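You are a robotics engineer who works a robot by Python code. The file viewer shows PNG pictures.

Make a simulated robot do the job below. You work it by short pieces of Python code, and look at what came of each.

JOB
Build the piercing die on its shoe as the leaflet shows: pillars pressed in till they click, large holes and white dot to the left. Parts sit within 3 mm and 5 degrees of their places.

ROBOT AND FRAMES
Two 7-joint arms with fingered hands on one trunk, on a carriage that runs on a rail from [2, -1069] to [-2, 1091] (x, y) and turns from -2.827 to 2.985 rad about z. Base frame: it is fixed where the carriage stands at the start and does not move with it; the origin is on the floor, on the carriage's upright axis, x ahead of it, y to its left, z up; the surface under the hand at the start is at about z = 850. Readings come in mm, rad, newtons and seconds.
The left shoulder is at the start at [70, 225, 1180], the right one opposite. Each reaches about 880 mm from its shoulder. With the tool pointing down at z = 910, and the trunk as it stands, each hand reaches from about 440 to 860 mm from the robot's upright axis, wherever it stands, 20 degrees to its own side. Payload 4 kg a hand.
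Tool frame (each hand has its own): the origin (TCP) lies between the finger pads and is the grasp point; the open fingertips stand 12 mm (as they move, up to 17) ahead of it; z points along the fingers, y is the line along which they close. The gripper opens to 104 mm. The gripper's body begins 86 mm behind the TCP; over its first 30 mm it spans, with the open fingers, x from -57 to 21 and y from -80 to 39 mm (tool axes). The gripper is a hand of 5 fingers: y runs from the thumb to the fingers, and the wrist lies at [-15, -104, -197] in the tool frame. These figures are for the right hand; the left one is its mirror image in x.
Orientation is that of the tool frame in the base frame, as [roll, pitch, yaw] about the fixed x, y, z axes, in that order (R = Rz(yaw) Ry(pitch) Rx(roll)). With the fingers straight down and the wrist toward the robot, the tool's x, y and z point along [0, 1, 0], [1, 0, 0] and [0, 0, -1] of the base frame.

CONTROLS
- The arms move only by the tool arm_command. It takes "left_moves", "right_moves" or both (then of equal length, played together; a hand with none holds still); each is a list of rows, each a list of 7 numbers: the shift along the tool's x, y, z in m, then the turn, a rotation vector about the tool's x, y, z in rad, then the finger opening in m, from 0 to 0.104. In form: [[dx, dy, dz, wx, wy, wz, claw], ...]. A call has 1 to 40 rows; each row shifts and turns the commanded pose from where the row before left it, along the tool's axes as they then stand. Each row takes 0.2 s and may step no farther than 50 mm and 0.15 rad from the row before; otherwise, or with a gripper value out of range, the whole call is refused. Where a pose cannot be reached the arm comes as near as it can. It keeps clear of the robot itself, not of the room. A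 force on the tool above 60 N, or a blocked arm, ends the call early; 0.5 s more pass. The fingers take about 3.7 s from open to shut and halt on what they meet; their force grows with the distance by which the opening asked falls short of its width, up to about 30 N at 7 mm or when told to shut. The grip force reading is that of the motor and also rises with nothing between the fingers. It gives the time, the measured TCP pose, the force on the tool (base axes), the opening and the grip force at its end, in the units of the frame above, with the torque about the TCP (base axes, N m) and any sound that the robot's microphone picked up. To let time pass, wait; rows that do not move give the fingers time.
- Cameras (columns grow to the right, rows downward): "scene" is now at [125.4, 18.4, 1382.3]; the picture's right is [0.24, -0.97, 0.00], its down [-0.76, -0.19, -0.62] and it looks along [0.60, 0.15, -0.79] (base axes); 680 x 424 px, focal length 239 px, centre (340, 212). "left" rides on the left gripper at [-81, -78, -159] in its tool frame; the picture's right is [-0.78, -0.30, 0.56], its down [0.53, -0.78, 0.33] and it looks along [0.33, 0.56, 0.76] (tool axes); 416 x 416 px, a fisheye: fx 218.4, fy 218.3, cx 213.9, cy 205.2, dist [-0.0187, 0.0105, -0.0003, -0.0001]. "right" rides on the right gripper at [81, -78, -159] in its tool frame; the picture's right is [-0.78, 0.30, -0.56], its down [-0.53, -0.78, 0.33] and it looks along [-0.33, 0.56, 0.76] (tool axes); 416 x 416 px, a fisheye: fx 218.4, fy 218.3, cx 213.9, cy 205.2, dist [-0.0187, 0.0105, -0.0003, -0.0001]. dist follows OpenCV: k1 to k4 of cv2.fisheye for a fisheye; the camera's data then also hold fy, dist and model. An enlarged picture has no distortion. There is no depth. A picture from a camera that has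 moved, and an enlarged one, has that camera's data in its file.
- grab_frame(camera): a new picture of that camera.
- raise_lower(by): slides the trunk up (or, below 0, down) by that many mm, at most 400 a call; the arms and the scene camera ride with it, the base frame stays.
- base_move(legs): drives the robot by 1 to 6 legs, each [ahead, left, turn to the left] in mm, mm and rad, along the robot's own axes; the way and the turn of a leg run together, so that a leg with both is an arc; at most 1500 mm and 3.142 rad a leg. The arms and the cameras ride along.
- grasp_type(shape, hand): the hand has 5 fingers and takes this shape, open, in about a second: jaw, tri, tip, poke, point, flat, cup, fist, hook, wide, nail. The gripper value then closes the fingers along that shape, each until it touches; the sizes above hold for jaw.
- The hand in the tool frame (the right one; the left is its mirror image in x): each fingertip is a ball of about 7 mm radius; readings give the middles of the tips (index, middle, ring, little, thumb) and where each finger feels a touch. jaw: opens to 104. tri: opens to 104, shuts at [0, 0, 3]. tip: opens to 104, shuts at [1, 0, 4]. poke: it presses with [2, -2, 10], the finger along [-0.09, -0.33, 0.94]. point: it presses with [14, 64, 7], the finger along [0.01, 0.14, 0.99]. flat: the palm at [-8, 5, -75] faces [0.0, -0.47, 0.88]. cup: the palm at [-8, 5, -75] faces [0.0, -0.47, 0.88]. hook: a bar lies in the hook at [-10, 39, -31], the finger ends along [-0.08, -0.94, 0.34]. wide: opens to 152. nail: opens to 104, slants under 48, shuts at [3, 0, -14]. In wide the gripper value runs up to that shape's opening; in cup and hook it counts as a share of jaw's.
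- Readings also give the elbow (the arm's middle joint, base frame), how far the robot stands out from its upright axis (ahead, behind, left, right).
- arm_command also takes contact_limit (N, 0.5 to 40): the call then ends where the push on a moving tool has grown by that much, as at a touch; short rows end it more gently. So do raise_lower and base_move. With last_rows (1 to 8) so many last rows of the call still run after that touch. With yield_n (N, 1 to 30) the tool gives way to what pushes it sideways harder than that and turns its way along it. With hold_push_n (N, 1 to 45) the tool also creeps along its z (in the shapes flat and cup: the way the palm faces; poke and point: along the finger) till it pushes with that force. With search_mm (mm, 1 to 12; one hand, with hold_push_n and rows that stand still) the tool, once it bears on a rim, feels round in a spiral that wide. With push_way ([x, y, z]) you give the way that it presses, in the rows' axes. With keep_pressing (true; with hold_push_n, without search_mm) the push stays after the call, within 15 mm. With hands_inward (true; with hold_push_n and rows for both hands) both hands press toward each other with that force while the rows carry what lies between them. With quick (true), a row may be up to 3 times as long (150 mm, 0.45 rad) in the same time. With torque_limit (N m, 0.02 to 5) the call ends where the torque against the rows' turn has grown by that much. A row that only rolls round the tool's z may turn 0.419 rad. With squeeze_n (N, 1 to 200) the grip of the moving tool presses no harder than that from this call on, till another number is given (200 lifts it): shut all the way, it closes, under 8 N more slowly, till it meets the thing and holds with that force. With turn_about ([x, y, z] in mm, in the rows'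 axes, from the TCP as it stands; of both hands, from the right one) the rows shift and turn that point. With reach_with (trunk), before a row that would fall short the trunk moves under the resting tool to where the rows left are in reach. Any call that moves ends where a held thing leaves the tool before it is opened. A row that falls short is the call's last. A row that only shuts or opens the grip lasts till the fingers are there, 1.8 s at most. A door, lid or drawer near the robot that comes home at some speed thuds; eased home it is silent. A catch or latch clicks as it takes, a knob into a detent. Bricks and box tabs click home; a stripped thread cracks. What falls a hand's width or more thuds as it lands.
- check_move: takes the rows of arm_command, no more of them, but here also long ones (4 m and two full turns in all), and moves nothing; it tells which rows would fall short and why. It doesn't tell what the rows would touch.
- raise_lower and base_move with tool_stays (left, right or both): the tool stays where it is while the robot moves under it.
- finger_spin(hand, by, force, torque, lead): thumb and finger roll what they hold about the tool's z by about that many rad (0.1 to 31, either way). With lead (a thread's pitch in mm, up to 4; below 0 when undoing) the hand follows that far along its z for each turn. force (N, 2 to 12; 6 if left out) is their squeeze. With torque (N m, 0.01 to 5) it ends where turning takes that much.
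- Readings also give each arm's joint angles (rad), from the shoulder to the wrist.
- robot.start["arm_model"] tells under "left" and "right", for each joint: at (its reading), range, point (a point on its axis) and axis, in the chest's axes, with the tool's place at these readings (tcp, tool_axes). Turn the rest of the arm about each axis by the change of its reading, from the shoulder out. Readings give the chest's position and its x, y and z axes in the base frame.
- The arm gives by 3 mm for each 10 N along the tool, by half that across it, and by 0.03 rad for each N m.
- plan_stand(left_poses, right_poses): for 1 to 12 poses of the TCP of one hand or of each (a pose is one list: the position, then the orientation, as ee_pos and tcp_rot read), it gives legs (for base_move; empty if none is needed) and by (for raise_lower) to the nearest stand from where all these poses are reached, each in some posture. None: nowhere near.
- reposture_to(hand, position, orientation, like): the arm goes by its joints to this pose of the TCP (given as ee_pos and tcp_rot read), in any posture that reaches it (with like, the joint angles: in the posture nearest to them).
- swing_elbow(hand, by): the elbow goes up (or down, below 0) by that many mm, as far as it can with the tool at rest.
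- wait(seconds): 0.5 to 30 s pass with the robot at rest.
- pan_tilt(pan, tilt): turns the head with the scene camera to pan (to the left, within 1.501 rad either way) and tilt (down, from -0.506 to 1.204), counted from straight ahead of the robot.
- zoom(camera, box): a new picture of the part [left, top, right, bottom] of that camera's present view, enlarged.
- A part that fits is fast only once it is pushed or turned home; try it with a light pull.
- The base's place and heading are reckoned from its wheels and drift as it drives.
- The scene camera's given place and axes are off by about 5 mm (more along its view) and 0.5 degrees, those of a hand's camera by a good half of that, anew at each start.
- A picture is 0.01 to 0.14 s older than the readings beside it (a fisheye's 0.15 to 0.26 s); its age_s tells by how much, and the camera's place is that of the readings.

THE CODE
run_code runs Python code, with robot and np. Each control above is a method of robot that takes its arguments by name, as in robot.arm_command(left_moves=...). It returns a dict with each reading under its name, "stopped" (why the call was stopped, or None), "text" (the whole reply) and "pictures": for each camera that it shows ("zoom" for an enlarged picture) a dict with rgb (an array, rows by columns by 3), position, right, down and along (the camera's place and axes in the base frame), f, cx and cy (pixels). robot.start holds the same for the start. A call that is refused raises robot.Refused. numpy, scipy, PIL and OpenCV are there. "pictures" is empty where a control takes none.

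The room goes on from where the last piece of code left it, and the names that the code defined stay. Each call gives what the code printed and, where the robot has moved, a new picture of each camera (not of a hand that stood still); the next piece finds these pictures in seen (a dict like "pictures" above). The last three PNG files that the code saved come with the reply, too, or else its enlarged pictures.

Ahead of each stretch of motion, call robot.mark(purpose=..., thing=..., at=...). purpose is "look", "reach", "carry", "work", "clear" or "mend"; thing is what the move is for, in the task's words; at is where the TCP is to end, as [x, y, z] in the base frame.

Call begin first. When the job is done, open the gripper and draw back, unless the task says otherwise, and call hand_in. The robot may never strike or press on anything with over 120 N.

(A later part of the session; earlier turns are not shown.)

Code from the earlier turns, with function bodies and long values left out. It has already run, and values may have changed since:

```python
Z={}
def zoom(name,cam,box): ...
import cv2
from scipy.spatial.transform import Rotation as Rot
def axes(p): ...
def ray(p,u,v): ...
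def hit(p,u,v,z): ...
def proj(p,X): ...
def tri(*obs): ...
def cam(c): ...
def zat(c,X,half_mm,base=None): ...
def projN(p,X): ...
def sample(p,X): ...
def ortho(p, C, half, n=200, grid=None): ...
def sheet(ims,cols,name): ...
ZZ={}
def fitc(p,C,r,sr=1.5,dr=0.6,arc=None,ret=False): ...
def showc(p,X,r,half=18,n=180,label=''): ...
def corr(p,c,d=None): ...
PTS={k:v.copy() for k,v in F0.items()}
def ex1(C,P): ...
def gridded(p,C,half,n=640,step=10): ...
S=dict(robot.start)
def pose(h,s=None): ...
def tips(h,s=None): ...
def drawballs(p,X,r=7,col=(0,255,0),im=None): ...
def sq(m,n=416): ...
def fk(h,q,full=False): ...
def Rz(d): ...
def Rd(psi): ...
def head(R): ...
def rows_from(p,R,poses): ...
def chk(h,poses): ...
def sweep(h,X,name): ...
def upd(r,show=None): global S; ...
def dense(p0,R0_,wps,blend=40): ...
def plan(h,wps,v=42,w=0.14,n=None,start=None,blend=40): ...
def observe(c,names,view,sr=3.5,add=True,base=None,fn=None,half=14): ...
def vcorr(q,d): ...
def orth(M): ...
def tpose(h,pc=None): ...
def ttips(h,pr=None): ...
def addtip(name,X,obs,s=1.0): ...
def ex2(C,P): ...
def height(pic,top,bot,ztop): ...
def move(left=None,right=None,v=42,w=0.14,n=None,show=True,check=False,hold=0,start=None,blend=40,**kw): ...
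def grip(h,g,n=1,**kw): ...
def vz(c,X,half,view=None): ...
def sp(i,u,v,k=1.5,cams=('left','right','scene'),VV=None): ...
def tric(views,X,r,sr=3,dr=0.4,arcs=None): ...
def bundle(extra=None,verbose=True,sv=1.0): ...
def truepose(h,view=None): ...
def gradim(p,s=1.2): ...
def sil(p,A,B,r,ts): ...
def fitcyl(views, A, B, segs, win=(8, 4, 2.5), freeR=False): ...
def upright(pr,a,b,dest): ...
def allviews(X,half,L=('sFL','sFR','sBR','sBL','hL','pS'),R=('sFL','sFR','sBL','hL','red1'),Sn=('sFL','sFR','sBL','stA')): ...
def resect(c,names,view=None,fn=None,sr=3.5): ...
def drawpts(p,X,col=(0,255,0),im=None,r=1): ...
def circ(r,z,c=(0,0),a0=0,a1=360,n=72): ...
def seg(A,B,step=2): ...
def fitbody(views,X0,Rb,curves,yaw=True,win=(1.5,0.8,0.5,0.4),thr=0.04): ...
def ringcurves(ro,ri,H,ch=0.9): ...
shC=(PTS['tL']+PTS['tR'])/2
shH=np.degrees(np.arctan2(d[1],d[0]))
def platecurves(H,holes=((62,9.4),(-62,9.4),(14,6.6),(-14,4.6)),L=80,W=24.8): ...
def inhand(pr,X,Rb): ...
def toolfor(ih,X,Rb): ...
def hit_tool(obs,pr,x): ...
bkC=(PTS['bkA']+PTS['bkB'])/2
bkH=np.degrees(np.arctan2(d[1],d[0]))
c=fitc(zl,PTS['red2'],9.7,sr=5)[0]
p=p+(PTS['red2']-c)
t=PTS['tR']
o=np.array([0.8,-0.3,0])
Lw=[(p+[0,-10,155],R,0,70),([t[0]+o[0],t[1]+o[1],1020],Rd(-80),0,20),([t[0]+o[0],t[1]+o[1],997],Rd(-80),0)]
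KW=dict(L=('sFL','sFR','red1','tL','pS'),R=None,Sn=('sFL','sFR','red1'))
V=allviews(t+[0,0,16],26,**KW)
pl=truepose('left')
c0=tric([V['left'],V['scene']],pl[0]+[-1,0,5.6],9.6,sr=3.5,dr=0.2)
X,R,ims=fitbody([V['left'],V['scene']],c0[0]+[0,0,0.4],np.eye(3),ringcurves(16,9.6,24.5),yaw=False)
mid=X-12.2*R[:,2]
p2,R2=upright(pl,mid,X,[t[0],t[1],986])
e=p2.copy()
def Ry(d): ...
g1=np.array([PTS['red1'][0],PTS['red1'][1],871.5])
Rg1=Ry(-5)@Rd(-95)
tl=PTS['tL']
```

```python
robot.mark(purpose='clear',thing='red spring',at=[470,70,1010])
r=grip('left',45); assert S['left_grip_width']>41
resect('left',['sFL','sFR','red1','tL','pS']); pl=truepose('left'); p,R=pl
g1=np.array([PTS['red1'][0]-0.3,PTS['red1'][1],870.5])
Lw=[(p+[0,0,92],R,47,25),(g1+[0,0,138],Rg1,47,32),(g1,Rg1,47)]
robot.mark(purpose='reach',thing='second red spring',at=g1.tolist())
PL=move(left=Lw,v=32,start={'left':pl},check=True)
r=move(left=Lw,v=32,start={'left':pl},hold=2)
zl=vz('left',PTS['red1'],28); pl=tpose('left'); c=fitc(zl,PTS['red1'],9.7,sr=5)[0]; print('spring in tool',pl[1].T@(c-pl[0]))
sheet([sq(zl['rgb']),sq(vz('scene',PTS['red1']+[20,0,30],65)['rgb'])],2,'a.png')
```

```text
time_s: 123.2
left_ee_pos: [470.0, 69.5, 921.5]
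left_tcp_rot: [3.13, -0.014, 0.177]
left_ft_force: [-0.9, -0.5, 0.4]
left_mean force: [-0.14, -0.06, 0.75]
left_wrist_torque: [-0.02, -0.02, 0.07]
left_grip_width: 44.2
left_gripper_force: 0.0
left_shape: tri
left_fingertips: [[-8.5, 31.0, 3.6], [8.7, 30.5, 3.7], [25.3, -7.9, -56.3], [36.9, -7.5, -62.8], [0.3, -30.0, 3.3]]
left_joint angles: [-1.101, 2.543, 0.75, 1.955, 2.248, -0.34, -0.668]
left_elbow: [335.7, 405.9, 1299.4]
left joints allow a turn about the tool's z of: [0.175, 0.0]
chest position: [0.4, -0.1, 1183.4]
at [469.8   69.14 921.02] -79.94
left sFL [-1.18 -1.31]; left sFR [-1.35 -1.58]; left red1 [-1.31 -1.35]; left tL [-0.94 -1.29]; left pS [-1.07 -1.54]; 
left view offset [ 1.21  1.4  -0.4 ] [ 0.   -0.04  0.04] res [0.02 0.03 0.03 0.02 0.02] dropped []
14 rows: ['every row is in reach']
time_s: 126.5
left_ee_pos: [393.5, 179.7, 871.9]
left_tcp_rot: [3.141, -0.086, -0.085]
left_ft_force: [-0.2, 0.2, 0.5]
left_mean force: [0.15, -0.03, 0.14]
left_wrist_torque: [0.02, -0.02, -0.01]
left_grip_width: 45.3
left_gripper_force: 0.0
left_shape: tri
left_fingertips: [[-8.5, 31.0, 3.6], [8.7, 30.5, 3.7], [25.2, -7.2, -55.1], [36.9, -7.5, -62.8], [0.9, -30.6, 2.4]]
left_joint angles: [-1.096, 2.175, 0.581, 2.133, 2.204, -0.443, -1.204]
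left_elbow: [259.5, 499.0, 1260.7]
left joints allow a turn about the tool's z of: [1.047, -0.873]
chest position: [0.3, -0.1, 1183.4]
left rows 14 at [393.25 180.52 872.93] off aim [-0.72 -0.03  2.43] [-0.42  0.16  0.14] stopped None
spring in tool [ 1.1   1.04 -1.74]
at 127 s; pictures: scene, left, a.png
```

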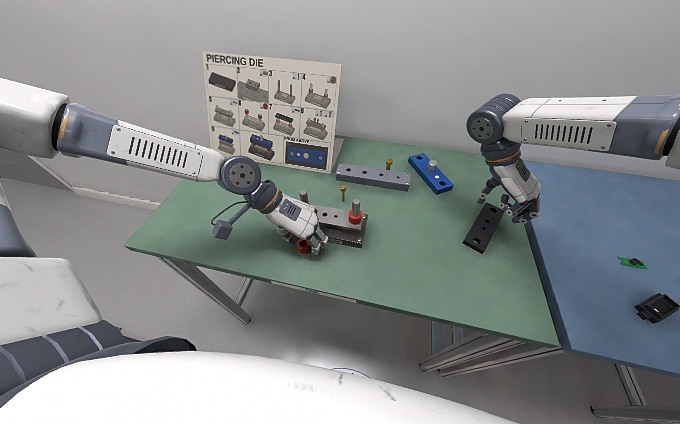

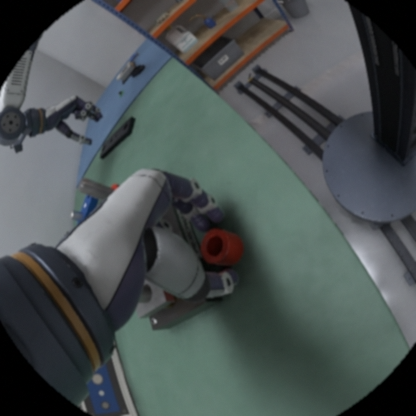

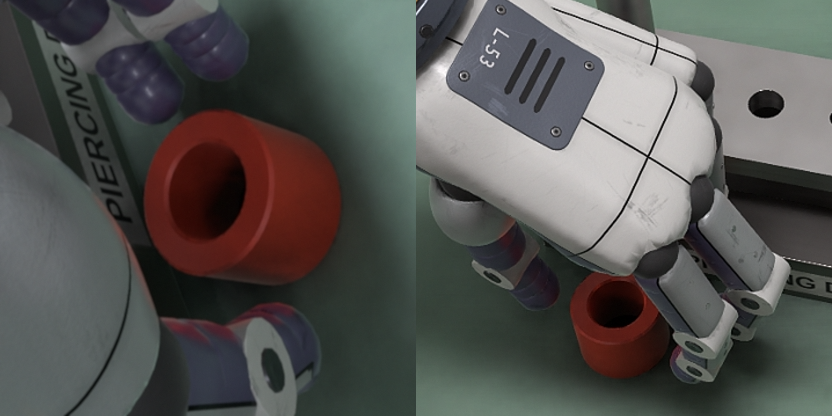

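```python
r=grip('left',0,squeeze_n=10)
assert S['left_gripper_force']>5
p,R=tpose('left'); p=p+(PTS['red1']-c); t=PTS['tL']; o=np.array([-0.3,0,0]); R3=Rz(10)@R
Lw=[(p+[0,0,152],R,0,25),([t[0]+o[0],t[1]+o[1],1022],R3,0,20),([t[0]+o[0],t[1]+o[1],1001],R3,0)]
robot.mark(purpose='carry',thing='second red spring',at=[t[0],t[1],925])
move(left=Lw,v=32,start={'left':(p,R)},check=True)
r=move(left=Lw,v=32,start={'left':(p,R)},hold=3)
KW=dict(L=('sFL','sFR','tR','pS','dot'),R=None,Sn=('sFL','sFR','tR'))
V=allviews(t+[0,0,16],26,**KW)
pl=truepose('left'); print(pl[0])
c0=tric([V['left'],V['scene']],pl[0]+[0,0,2.5],9.6,sr=4,dr=0.2); print(c0)
X,R,ims=fitbody([V['left'],V['scene']],c0[0]+[0,0,0.6],np.eye(3),ringcurves(16,9.6,24.5),yaw=False)
sheet([cv2.resize(sq(m),(624,624),interpolation=cv2.INTER_CUBIC) for m in ims],2,'c.png')
```

```text
time_s: 128.3
left_ee_pos: [393.6, 179.6, 872.0]
left_tcp_rot: [3.141, -0.086, -0.085]
left_ft_force: [0.7, 0.5, 0.0]
left_mean force: [-0.16, -0.08, 0.1]
left_wrist_torque: [0.01, 0.01, -0.04]
left_grip_width: 21.8
left_gripper_force: 9.6
left_shape: tri
left_fingertips: [[-8.7, 17.1, 3.5], [9.3, 16.8, 4.2], [24.4, -7.2, -61.3], [36.4, -7.9, -67.4], [-0.8, -22.3, 3.1]]
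left_touch: [[-6.6, 11.5, 4.9], [6.3, 13.0, 4.2], -, -, [-0.1, -17.4, 2.3]]
left_joint angles: [-1.096, 2.175, 0.581, 2.133, 2.204, -0.443, -1.204]
left_elbow: [258.9, 504.0, 1257.2]
left joints allow a turn about the tool's z of: [1.047, -0.873]
chest position: [0.4, -0.1, 1183.4]
at [393.38 180.55 873.13] -94.8
10 rows: ['every row is in reach']
time_s: 131.1
left_ee_pos: [469.8, 191.5, 998.7]
left_tcp_rot: [-3.136, -0.086, 0.085]
left_ft_force: [-0.8, -0.1, -0.2]
left_mean force: [0.12, 0.32, -0.13]
left_wrist_torque: [-0.01, 0.02, -0.01]
left_grip_width: 21.8
left_gripper_force: 10.2
left_shape: tri
left_fingertips: [[-8.7, 17.1, 3.5], [9.3, 16.8, 4.2], [24.8, -5.5, -65.1], [36.6, -4.7, -70.9], [-0.8, -22.3, 3.1]]
left_touch: [[-6.7, 13.2, 4.2], [6.0, 13.0, 3.5], -, -, [-0.3, -16.5, 2.6]]
left_joint angles: [-0.843, 2.19, 0.688, 1.977, 2.393, -0.707, -1.049]
left_elbow: [237.5, 494.6, 1308.5]
left joints allow a turn about the tool's z of: [1.571, -0.524]
chest position: [0.4, -0.1, 1182.9]
left rows 10 at [470.08 192.4  999.29] off aim [ 0.56 -1.82 -1.71] [ 0.37  0.06 -0.28] stopped None
left sFL [-0.49 -0.47]; left sFR [-0.47 -0.66]; left tR [-0.24 -0.98]; left pS [-0.13 -0.64]; left dot [-2.48  4.37]; 
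left view offset [ 0.59  0.48 -0.62] [-0.03 -0.01 -0.01] res [0.03 0.06 0.04 0.01] dropped ['dot']
scene sFL [0.   0.02]; scene sFR [-0.07  0.02]; scene tR [-0.06  0.02]; 
scene view offset [ 0.02 -0.02  0.02] [-0. -0.  0.] res [0.03 0.02 0.01] dropped []
[470.68 192.79 998.71]
(array([ 470.47,  193.51, 1001.87]), array([0.03, 0.03]), np.float64(9.620833333333334))
body at [ 470.55  193.47 1002.74] tilt (x,y) [-0.44 -0.93] x-heading -0.01 inliers 214 / 240
at 131 s; pictures: scene, left, c.png
```

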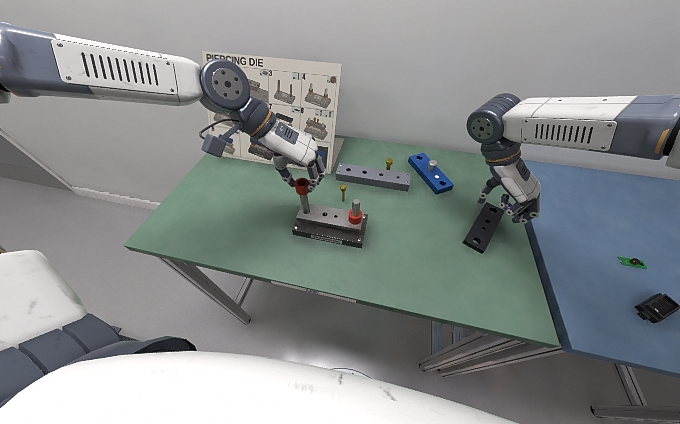

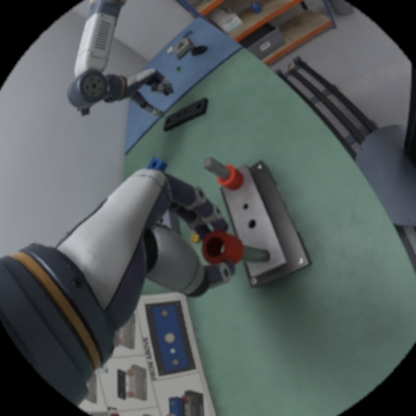

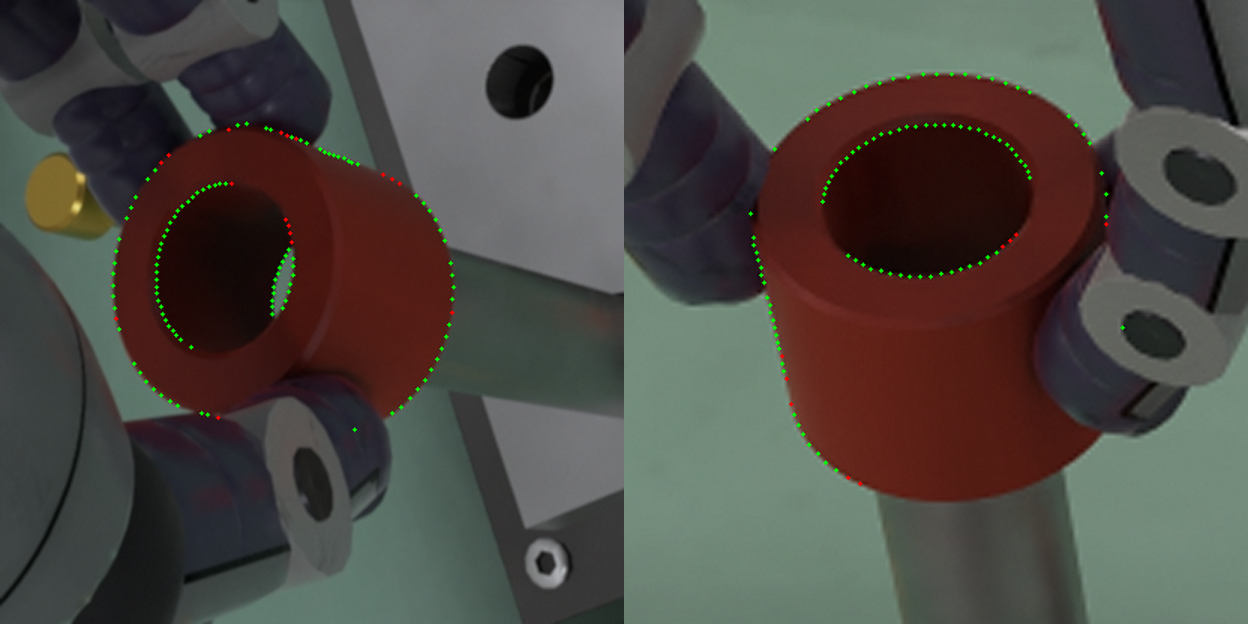

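```python
mid=X-12.2*R[:,2]
p2,R2=upright(pl,mid,X,[t[0],t[1],986.5]); e=p2.copy(); e[2]=p2[2]-(986.5-12.25-903.3)-0.5
robot.mark(purpose='carry',thing='second red spring',at=e.tolist())
r=move(left=[(p2,R2,0,1.5),(e,R2,0)],v=4.8,w=0.03,start={'left':pl},contact_limit=4)
sheet([sq(vz(c,[470,194,925],50)['rgb']) for c in ['left','scene']],2,'c.png')
# sizes of the punches
resect('left',['sFL','sFR','tR','pS'])
zs=vz('scene',PTS['pS']-[0,0,30],34); zL=vz('scene',PTS['pL']-[0,0,15],26)
a,b,ims=fitcyl([zs,corr(Z['Rrack'],'right')],PTS['pS']-[0,0,59],PTS['pS'],[(4,36,3.6),(48,57,8)],freeR=True)
a,b,ims2=fitcyl([zL,corr(ZZ['right','pL'],'right')],PTS['pL']-[0,0,59],PTS['pL'],[(24,37,5.6),(48,57,10)],freeR=True)
sheet([ims[0],ims2[0]],2,'d.png')
```

```text
time_s: 135.1
left_ee_pos: [469.7, 191.3, 924.3]
left_tcp_rot: [3.133, -0.081, 0.086]
left_ft_force: [0.8, 1.8, 1.7]
left_wrist_torque: [0.02, -0.01, 0.01]
left_grip_width: 23.3
left_gripper_force: 9.9
left_shape: tri
left_fingertips: [[-8.7, 17.1, 3.5], [9.3, 16.8, 4.2], [26.0, -3.9, -65.6], [36.6, -4.7, -70.9], [-0.8, -22.3, 3.1]]
left_touch: [[-7.0, 12.9, 4.3], [6.2, 12.6, 4.0], -, -, [-0.5, -17.5, 2.5]]
left_joint angles: [-1.023, 2.208, 0.661, 1.96, 2.365, -0.555, -1.145]
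left_elbow: [258.6, 489.9, 1277.5]
left joints allow a turn about the tool's z of: [1.222, -0.524]
chest position: [-0.0, 0.1, 1181.3]
left rows 19 at [469.35 191.69 923.86] off aim [-0.58 -1.77  0.63] [ 0.12 -0.29 -0.04] stopped None
left sFL [-1.05 -1.09]; left sFR [-1.2  -0.55]; left tR [-1.66 -0.48]; left pS [-1.42  3.72]; 
left view offset [1.11 1.31 0.45] [-0.05  0.07  0.05] res [0.01 0.06 0.07] dropped ['pS']
lower [568.49 121.72 850.49] upper [567.2  121.38 909.49] tilt deg (x,y) [-1.26 -0.32] radii [np.float64(3.82), np.float64(7.91)] inliers 111 / 160
lower [704.82  10.87 850.53] upper [704.46  10.8  909.53] tilt deg (x,y) [-0.35 -0.07] radii [np.float64(5.8), np.float64(9.87)] inliers 72 / 78
at 135 s; pictures: scene, left, c.png, d.png
```

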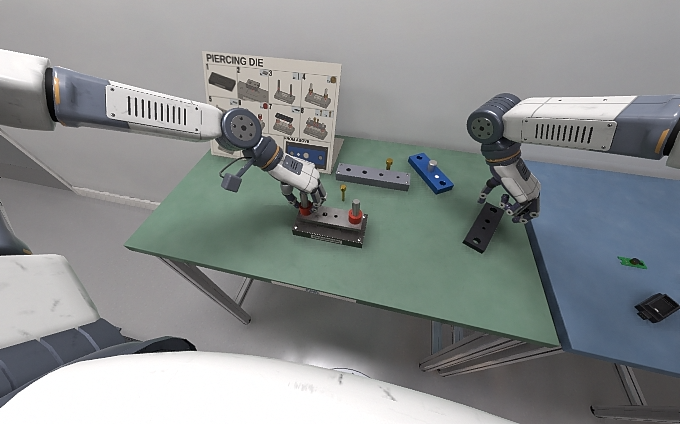

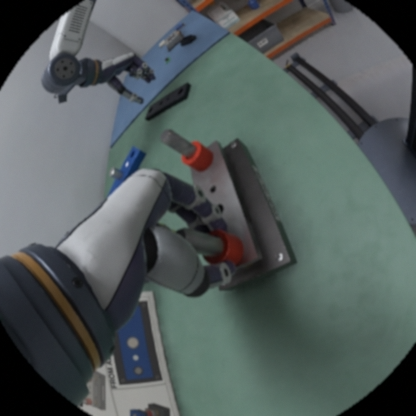

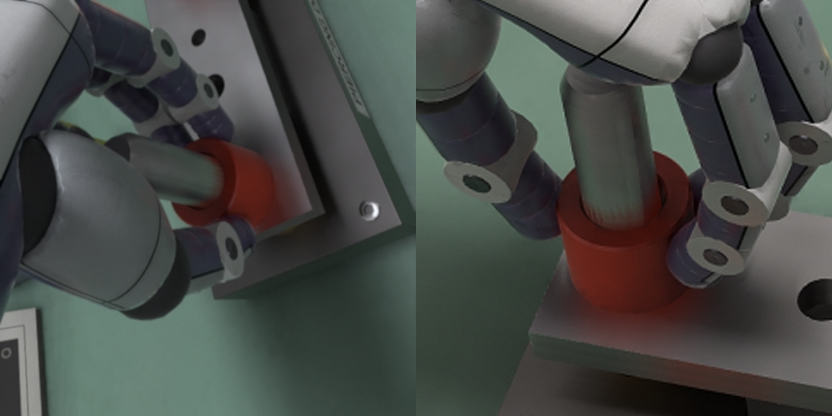

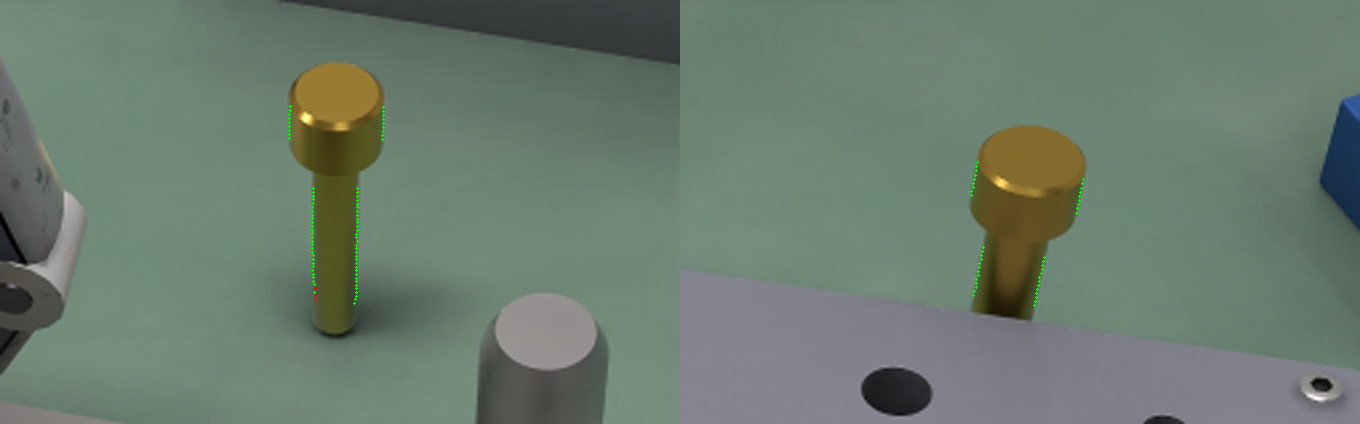

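```python
robot.mark(purpose='clear',thing='second red spring',at=[490,370,1010])
r=grip('left',45); assert S['left_grip_width']>41
p,R=tpose('left')
resect('right',['bkA','blA','dot'],fn='b.png'); pr=truepose('right')
Rg=Rd(bkH-90); gk=bkC+1.0*Rg[:,0]; gk[2]=863.3
Lw=[(p+[0,0,90],R,45,25),([490,370,1010],Rd(-85),34)]
Rw=[(gk+[0,0,30],Rg,66,12),(gk,Rg,66)]
move(left=Lw,right=Rw,start={'right':pr},check=True)
robot.mark(purpose='reach',thing='black punch holder',at=gk.tolist())
r=move(left=Lw,right=Rw,start={'right':pr},hold=2)
resect('right',['bkA','blA','dot']); pr=truepose('right'); print(pr[0],'plate in tool',pr[1].T@(bkC-pr[0]),head(pr[1]))
T=ttips('right',pr)
sheet([sq(drawballs(vz('right',gk,55,'curright'),T)),sq(drawballs(vz('scene',gk,45),T))],2,'c.png')
```

```text
time_s: 136.7
left_ee_pos: [469.0, 191.8, 922.0]
left_tcp_rot: [3.133, -0.079, 0.086]
left_ft_force: [1.1, -0.1, 0.4]
left_mean force: [0.29, -0.15, 0.64]
left_wrist_torque: [-0.03, 0.01, -0.03]
left_grip_width: 45.0
left_gripper_force: 0.1
left_shape: tri
left_fingertips: [[-8.3, 28.6, 4.0], [9.1, 30.5, 4.2], [24.9, -7.7, -55.9], [37.6, -7.8, -63.3], [0.4, -31.0, 2.2]]
left_joint angles: [-1.026, 2.208, 0.661, 1.96, 2.365, -0.553, -1.145]
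left_elbow: [261.9, 490.2, 1274.3]
left joints allow a turn about the tool's z of: [1.222, -0.524]
chest position: [0.3, 0.2, 1181.2]
at [468.9  192.53 923.91] -85.13
right bkA [-1.5   0.04]; right blA [-1.53  0.23]; right dot [-1.39  0.26]; 
right view offset [ 1.37 -0.09 -0.28] [-0.01 -0.02 -0.02] res [0.01 0.07 0.05] dropped []
9 rows: ['every row is in reach']
time_s: 139.1
left_ee_pos: [491.2, 367.8, 1008.1]
left_tcp_rot: [3.138, 0.0, 0.091]
left_ft_force: [-0.2, -0.5, -1.3]
left_mean force: [0.37, 0.1, 0.4]
left_wrist_torque: [0.0, -0.01, -0.01]
left_grip_width: 34.3
left_gripper_force: 0.1
left_shape: tri
left_fingertips: [[-7.6, 23.6, 3.1], [9.4, 23.7, 4.2], [25.0, -7.3, -54.9], [35.7, -8.0, -62.9], [0.4, -25.3, 3.4]]
left_joint angles: [-0.845, 1.967, 0.67, 1.574, 2.492, -1.199, -1.424]
left_elbow: [189.1, 532.0, 1265.6]
right_ee_pos: [559.1, -260.2, 862.3]
right_tcp_rot: [3.137, -0.005, -0.453]
right_ft_force: [0.6, -0.4, 0.4]
right_mean force: [-0.78, 0.07, 0.12]
right_wrist_torque: [-0.02, -0.01, 0.0]
right_grip_width: 65.5
right_gripper_force: 0.1
right_shape: tri
right_fingertips: [[9.0, 40.1, 4.6], [-9.9, 40.5, 3.6], [-25.7, -7.0, -55.6], [-36.7, -9.7, -62.3], [-0.1, -41.1, 2.8]]
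right_joint angles: [1.696, 0.431, -2.175, 1.354, 1.646, -1.691, 2.883]
right_elbow: [385.9, -351.4, 1211.1]
left joints allow a turn about the tool's z of: [1.92, -4.014]
right joints allow a turn about the tool's z of: [0.349, -2.443]
trunk travel left (down, up): [-677.0, 263.0]
robot x, y, heading: [-1.3, -3.7, -0.001]
stands out: [651.0, 228.0, 1311.0, 1289.0]
chest position: [0.2, 0.3, 1181.4]
chest axes: [[1.0, 0.0, 0.0001], [0.0, 1.0, -0.0001], [-0.0001, 0.0001, 1.0]]
head pan, tilt: [0.239, 0.902]
left rows 9 at [ 490.96  368.67 1007.55] off aim [ 0.96 -1.33 -2.45] [-0.21  0.07  0.19] stopped None
right rows 9 at [ 560.01 -259.31  864.53] off aim [-0.12 -0.42  1.23] [-0.29 -0.19  0.1 ] stopped None
right bkA [-1.46 -0.95]; right blA [-1.19  0.32]; right dot [-0.85  0.38]; 
right view offset [ 1.09  0.36 -1.3 ] [-0.   -0.01 -0.06] res [0.04 0.11 0.07] dropped []
[ 561.09 -258.84  863.2 ] plate in tool [-1.84  0.48 -1.31] -116.03958686568754
at 139 s; pictures: scene, right, left, b.png, c.png
```

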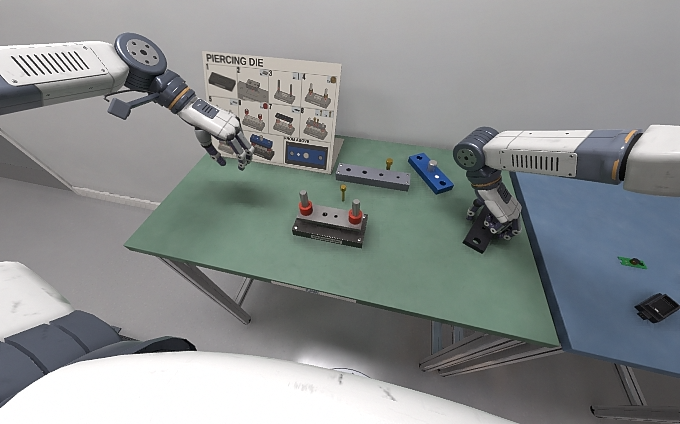

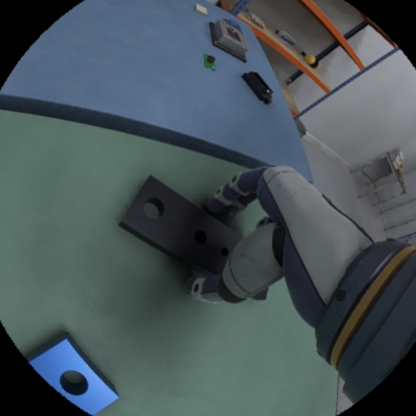

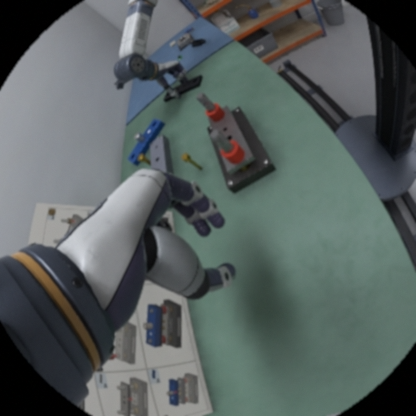

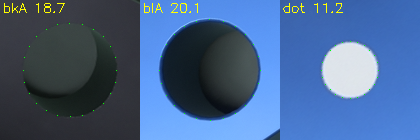

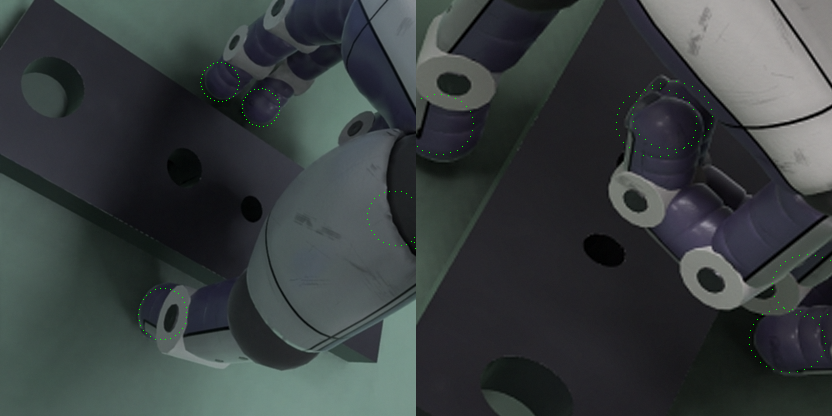

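```python
r=grip('right',0,n=2,squeeze_n=25)
assert S['right_gripper_force']>18 and sum(x is not None and x!='-' for x in S['right_touch'])>=3
ih=inhand(pr,bkC,Rz(bkH))
W=[toolfor(ih,bkC+[0,0,45],Rz(bkH)),toolfor(ih,[520,-130,1015],Rz(35)),toolfor(ih,[shC[0],shC[1],1014],Rz(shH)),toolfor(ih,[shC[0],shC[1],997],Rz(shH))]
Rw=[(*W[0],0,22),(*W[1],0,60),(*W[2],0,16),(*W[3],0)]
robot.mark(purpose='carry',thing='black punch holder',at=[shC[0],shC[1],942])
move(right=Rw,v=28,w=0.12,start={'right':pr},check=True)
r=move(right=Rw,v=28,w=0.12,start={'right':pr},hold=3)
KW=dict(L=('sFL','sFR','sBL','pS','dot','rFR'),R=('sFL','sFR','sBL','rFL'),Sn=('sFL','sFR'))
V=allviews(np.array([shC[0],shC[1],990]),76,**KW)
pr=truepose('right')
BK=platecurves(13.8,holes=((62,9.4),(-62,9.4),(14,6.3),(-14,4.3)),W=24.9)
X,Rb,ims=fitbody(list(V.values()),pr[0]+pr[1]@ih[0]-[0,0,1],pr[1]@ih[1],BK,win=(4,3,2,1,0.5))
print('in tool',pr[1].T@(X-pr[0]),'off',X-shC)
sheet([cv2.resize(sq(m),(624,624),interpolation=cv2.INTER_CUBIC) for m in ims],3,'c.png')
```

```text
time_s: 141.1
right_ee_pos: [559.3, -260.3, 862.4]
right_tcp_rot: [3.137, -0.007, -0.453]
right_ft_force: [0.1, -0.4, -0.8]
right_mean force: [0.15, -0.2, 0.21]
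right_wrist_torque: [0.03, -0.01, 0.05]
right_grip_width: 38.8
right_gripper_force: 24.7
right_shape: tri
right_fingertips: [[8.5, 28.4, 4.5], [-8.7, 28.8, 3.6], [-24.5, -6.4, -62.7], [-36.3, -7.5, -68.3], [0.6, -30.1, 3.0]]
right_touch: [[9.2, 23.9, 3.8], [-9.2, 25.3, 4.3], -, -, [-0.8, -25.5, 3.2]]
right_joint angles: [1.696, 0.431, -2.175, 1.356, 1.646, -1.691, 2.883]
right_elbow: [385.9, -351.4, 1211.1]
right joints allow a turn about the tool's z of: [0.349, -2.443]
chest position: [0.4, 0.2, 1181.4]
at [ 560.23 -259.37  864.56] -115.94
24 rows: ['every row is in reach']
time_s: 147.1
right_ee_pos: [469.5, 133.5, 998.4]
right_tcp_rot: [-3.138, -0.011, 1.573]
right_ft_force: [-0.3, 0.5, -7.2]
right_mean force: [0.06, -0.03, -7.65]
right_wrist_torque: [0.04, 0.05, -0.02]
right_grip_width: 38.4
right_gripper_force: 25.5
right_shape: tri
right_fingertips: [[8.1, 28.3, 3.7], [-8.7, 28.8, 3.6], [-25.0, -4.0, -66.4], [-36.9, -6.2, -70.6], [-1.0, -30.1, 2.9]]
right_touch: [[7.2, 23.7, 4.2], [-9.0, 24.7, 3.5], -, -, [-0.8, -26.2, 2.8]]
right_joint angles: [1.862, -0.037, -1.784, 1.763, 1.182, -1.443, 1.864]
right_elbow: [397.1, -191.7, 1273.3]
right joints allow a turn about the tool's z of: [1.222, -3.316]
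chest position: [0.8, 0.2, 1183.1]
right rows 24 at [ 470.56  134.62 1000.02] off aim [1.01 0.58 4.32] [ 0.35  0.29 -0.08] stopped None
left sFL [-0.41 -1.01]; left sFR [-0.06 -1.45]; left sBL [-0.36 -1.09]; left pS [-0.08 -1.18]; left dot [ 0.79 -1.09]; left rFR [ 0.55 -1.15]; 
left view offset [ 1.08  0.93 -0.34] [ 0.    0.02 -0.13] res [0.13 0.04 0.07 0.11 0.05 0.04] dropped []
right sFL [2.14 0.21]; right sFR [ 1.93 -0.21]; right sBL [2.23 0.19]; right rFL [ 2.74 -0.08]; 
right view offset [-1.74 -0.26 -0.68] [0.   0.04 0.03] res [0.08 0.04 0.03 0.01] dropped []
scene sFL [0.02 0.  ]; scene sFR [-0.02  0.  ]; 
scene view offset [-0.  0.  0.] [-0. -0.  0.] res [0.02 0.02] dropped []
body at [468.98 131.96 999.66] tilt (x,y) [-0.06 -0.77] x-heading 90.7 inliers 760 / 967
in tool [-2.45  0.23 -0.41] off [-1.05 -0.24 28.04]
at 147 s; pictures: scene, right, c.png
```

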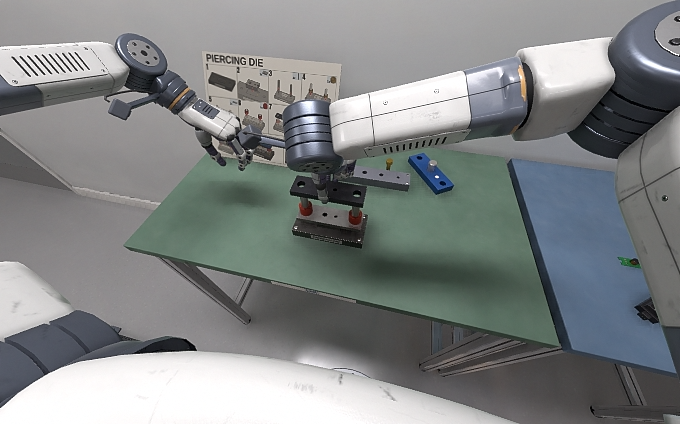

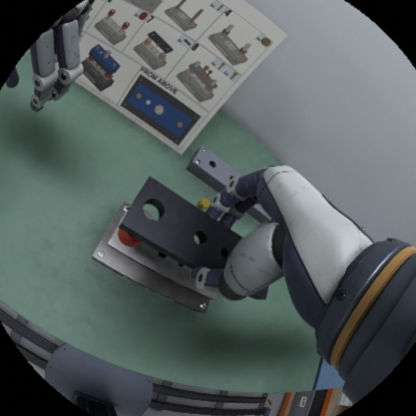

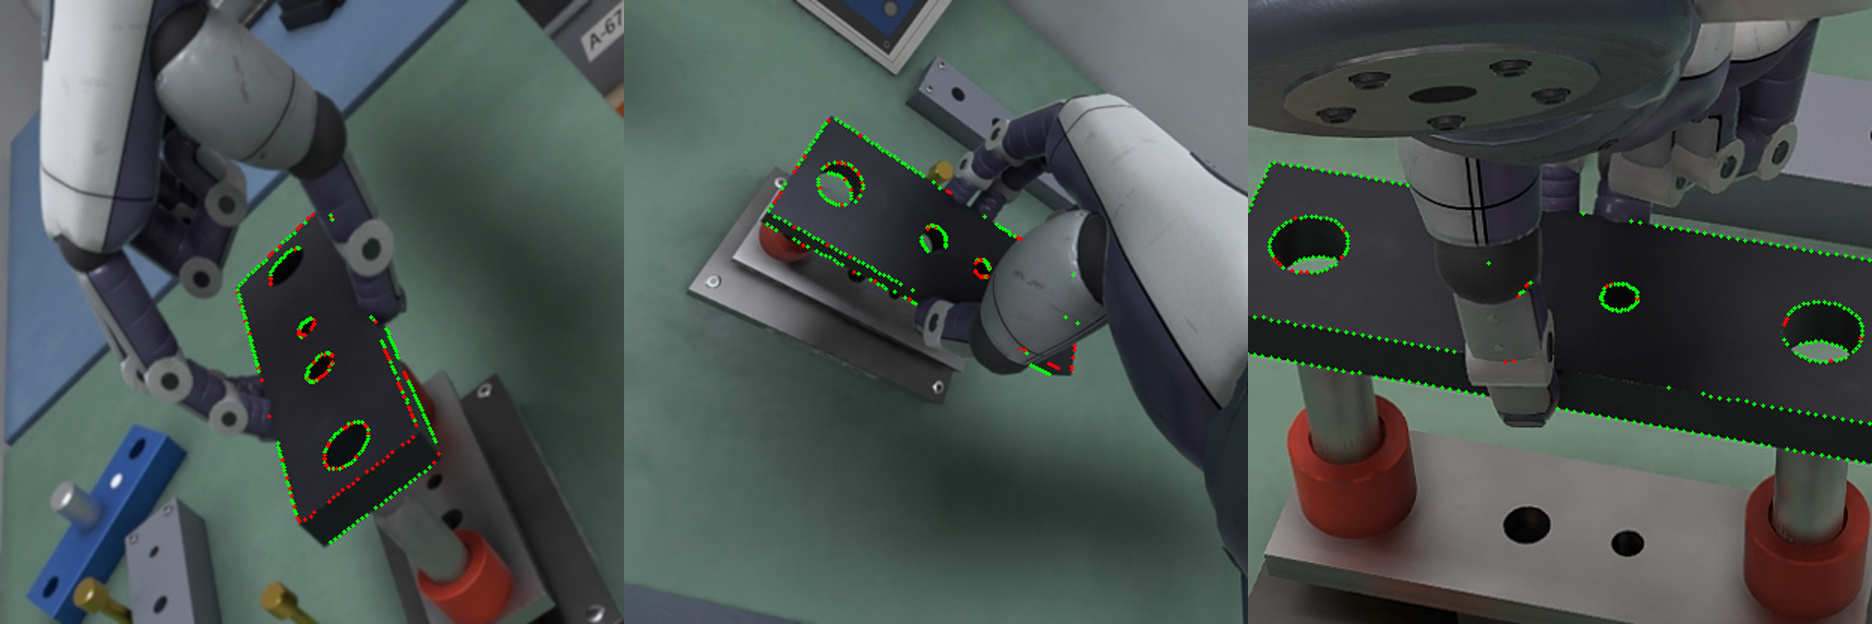

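```python
ih=inhand(pr,X,Rb)
pA,RA=toolfor(ih,[shC[0],shC[1],991],Rz(shH)); pB,RB=toolfor(ih,[shC[0],shC[1],940],Rz(shH))
robot.mark(purpose='carry',thing='black punch holder',at=pB.tolist())
r=move(right=[(pA,RA,0,2),(pB,RB,0)],v=4.5,w=0.02,start={'right':pr},contact_limit=6,hold=2)
KW=dict(L=('sFR','sBL','pS','tL','rFR'),R=('sFL','sFR','rFL','tL'),Sn=('sFL','sFR'))
resect('right',KW['R']); pr=truepose('right'); Xe=pr[0]+pr[1]@ih[0]
V=allviews(Xe,76,**KW)
X,Rb,ims=fitbody(list(V.values()),Xe,pr[1]@ih[1],BK,win=(3,2,1,0.5))
print('in tool',pr[1].T@(X-pr[0]),'off',X-shC)
sheet([cv2.resize(sq(m),(624,624),interpolation=cv2.INTER_CUBIC) for m in ims],3,'c.png')
```

```text
time_s: 150.8
right_ee_pos: [470.5, 133.1, 941.5]
right_tcp_rot: [3.141, 0.006, 1.565]
right_ft_force: [1.2, 1.3, -3.8]
right_wrist_torque: [0.03, -0.02, 0.09]
right_grip_width: 38.4
right_gripper_force: 24.6
right_shape: tri
right_fingertips: [[8.1, 28.3, 3.7], [-8.7, 28.8, 3.6], [-25.0, -4.0, -66.4], [-36.9, -6.2, -70.6], [-1.0, -30.1, 2.9]]
right_touch: [[7.5, 24.3, 3.7], [-8.6, 24.4, 4.2], -, -, [-0.7, -26.5, 3.0]]
right_joint angles: [1.576, -0.028, -1.696, 1.745, 0.925, -1.599, 1.808]
right_elbow: [408.6, -193.7, 1182.9]
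right joints allow a turn about the tool's z of: [1.222, -3.316]
chest position: [-0.4, 0.2, 1181.2]
stopped in row 16 (right hand): the force on the tool changed by as much as was asked; the commanded pose now lies on the row's line, as far along as the tool got
right rows 16 at [471.05 134.42 941.69] off aim [ 1.24 -0.23  2.1 ] [-0.16 -0.22  0.04] stopped stopped in row 16 (right hand): the force on the tool changed by as much as was asked; the commanded pose now lies on the row's line, as far along as the tool got
right sFL [1.69 0.65]; right sFR [1.41 0.65]; right rFL [1.73 0.44]; right tL [1.67 0.44]; 
right view offset [-1.55 -0.4  -0.2 ] [-0.07  0.01  0.05] res [0.06 0.05 0.03 0.03] dropped []
left sFR [-0.21 -1.9 ]; left sBL [-0.43 -1.44]; left pS [-0.08 -1.63]; left tL [-0.34 -2.03]; left rFR [ 0.56 -1.77]; 
left view offset [ 1.18  1.2  -0.8 ] [-0.02  0.01 -0.12] res [0.05 0.04 0.06 0.08 0.05] dropped []
right sFL [1.71 0.66]; right sFR [1.41 0.66]; right rFL [1.74 0.45]; right tL [1.69 0.41]; 
right view offset [-1.56 -0.36 -0.22] [-0.08  0.01  0.05] res [0.07 0.05 0.03 0.04] dropped []
scene sFL [-0.02  0.04]; scene sFR [-0.08  0.04]; 
scene view offset [ 0.02 -0.02  0.01] [-0. -0.  0.] res [0.02 0.02] dropped []
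body at [469.66 131.62 942.34] tilt (x,y) [-0.17  0.01] x-heading 90.17 inliers 551 / 777
in tool [-2.26  0.13 -0.75] off [ -0.37  -0.57 -29.28]
at 151 s; pictures: scene, right, c.png
```

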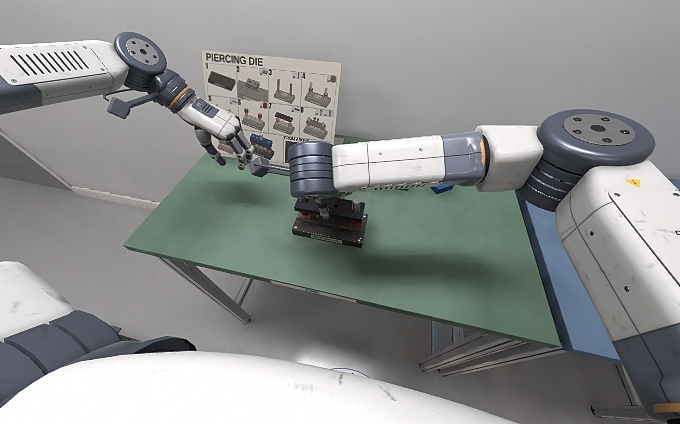

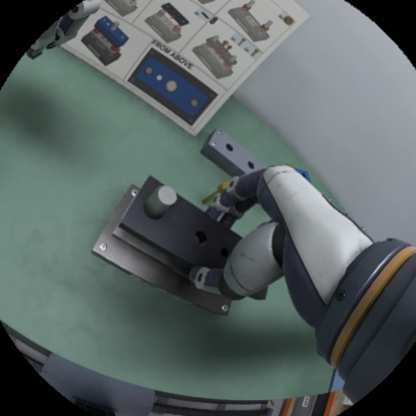

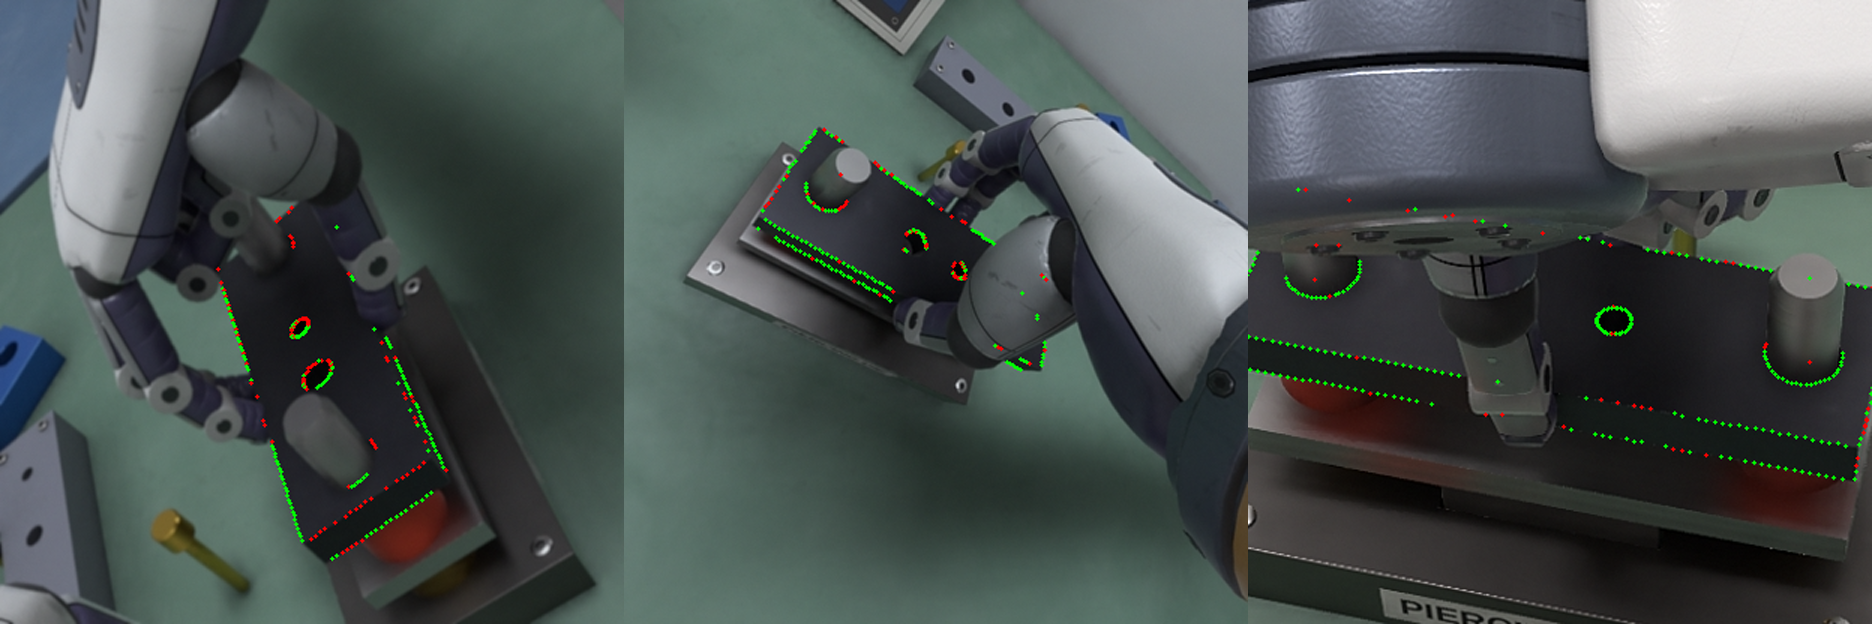

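```python
robot.mark(purpose='clear',thing='black punch holder',at=[470,134,990])
r=grip('right',60); assert S['right_grip_width']>55
p,R=pr; Rg=Rd(30); g=PTS['pS']-1.5*Rg[:,1]; g[2]=907.8
Rw=[(p+[0,0,32],R,60,8),(p+[10,0,55],Rd(4),36,20),(g+[0,0,85],Rg,36,35),(g+[0,0,22],Rg,36)]
robot.mark(purpose='reach',thing='small punch',at=g.tolist())
r=move(right=Rw,v=26,start={'right':pr},hold=3)
resect('right',['tL','rFL','sBL','pS'],fn='b.png'); pr=truepose('right'); print(pr[0],'punch in tool',pr[1].T@(PTS['pS']-pr[0]))
resect('left',['sFL','sFR','sBL','tL','tR']); resect('scene',['sFL','sFR'])
V={c:vz(c,np.array([470,132,942.]),76,'cur'+c) for c in ['left','right','scene']}
Xh,Rh,ims=fitbody(list(V.values()),[470,132,942.2],Rz(shH),BK,win=(1.5,1,0.5))
sheet([cv2.resize(sq(m),(624,624),interpolation=cv2.INTER_CUBIC) for m in ims],3,'c.png')
```

```text
time_s: 152.2
right_ee_pos: [469.4, 133.8, 942.8]
right_tcp_rot: [3.141, 0.006, 1.565]
right_ft_force: [0.0, 0.2, 0.5]
right_mean force: [0.68, 0.24, -1.02]
right_wrist_torque: [0.02, 0.03, -0.03]
right_grip_width: 60.5
right_gripper_force: 0.0
right_shape: tri
right_fingertips: [[8.5, 36.5, 3.7], [-9.3, 38.7, 4.1], [-25.1, -7.4, -56.2], [-36.2, -8.9, -63.8], [0.4, -38.3, 3.3]]
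right_joint angles: [1.574, -0.03, -1.696, 1.745, 0.925, -1.6, 1.81]
right_elbow: [410.2, -195.5, 1179.3]
right joints allow a turn about the tool's z of: [1.222, -3.316]
chest position: [-0.2, 0.7, 1180.8]
at [470.37 133.8  940.56] -0.29
time_s: 155.8
right_ee_pos: [566.9, 120.9, 932.2]
right_tcp_rot: [-3.139, -0.003, 2.089]
right_ft_force: [0.2, -0.5, -0.5]
right_mean force: [0.02, 0.08, -0.15]
right_wrist_torque: [0.0, 0.0, 0.0]
right_grip_width: 35.1
right_gripper_force: 0.0
right_shape: tri
right_fingertips: [[9.0, 25.5, 3.4], [-8.9, 25.6, 3.9], [-24.6, -7.0, -54.5], [-37.2, -8.3, -61.1], [-0.4, -26.3, 2.5]]
right_joint angles: [1.525, 0.147, -1.667, 1.536, 0.984, -1.086, 1.042]
right_elbow: [411.1, -255.9, 1160.3]
right joints allow a turn about the tool's z of: [1.571, -1.92]
chest position: [0.2, -0.3, 1179.7]
right rows 11 at [567.05 120.88 930.32] off aim [0.91 0.17 0.52] [ 0.11  0.28 -0.34] stopped None
right tL [1.94 0.7 ]; right rFL [-0.98  2.72]; right sBL [2.78 1.81]; right pS [1.69 0.85]; 
right view offset [-1.93 -0.79  0.35] [-0.02  0.    0.02] res [0.02 0.01] dropped ['rFL', 'sBL']
[565.13 120.09 930.67] punch in tool [-0.04  2.76 21.18]
left sFL [0.76 2.63]; left sFR [ 1.81 -0.63]; left sBL [ 1.63 -0.42]; left tL [ 1.6  -0.86]; left tR [ 1.67 -1.05]; 
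left view offset [-0.77  0.3  -0.65] [-0.04  0.07 -0.08] res [0.07 0.05 0.05 0.06] dropped ['sFL']
scene sFL [0.08 0.08]; scene sFR [-0.09  0.06]; 
scene view offset [ 0.01 -0.04  0.  ] [-0.01 -0.    0.  ] res [0.06 0.06] dropped []
body at [469.74 131.7  942.38] tilt (x,y) [-0.26  0.03] x-heading 90.14 inliers 791 / 1011
at 156 s; pictures: scene, right, b.png, c.png
```

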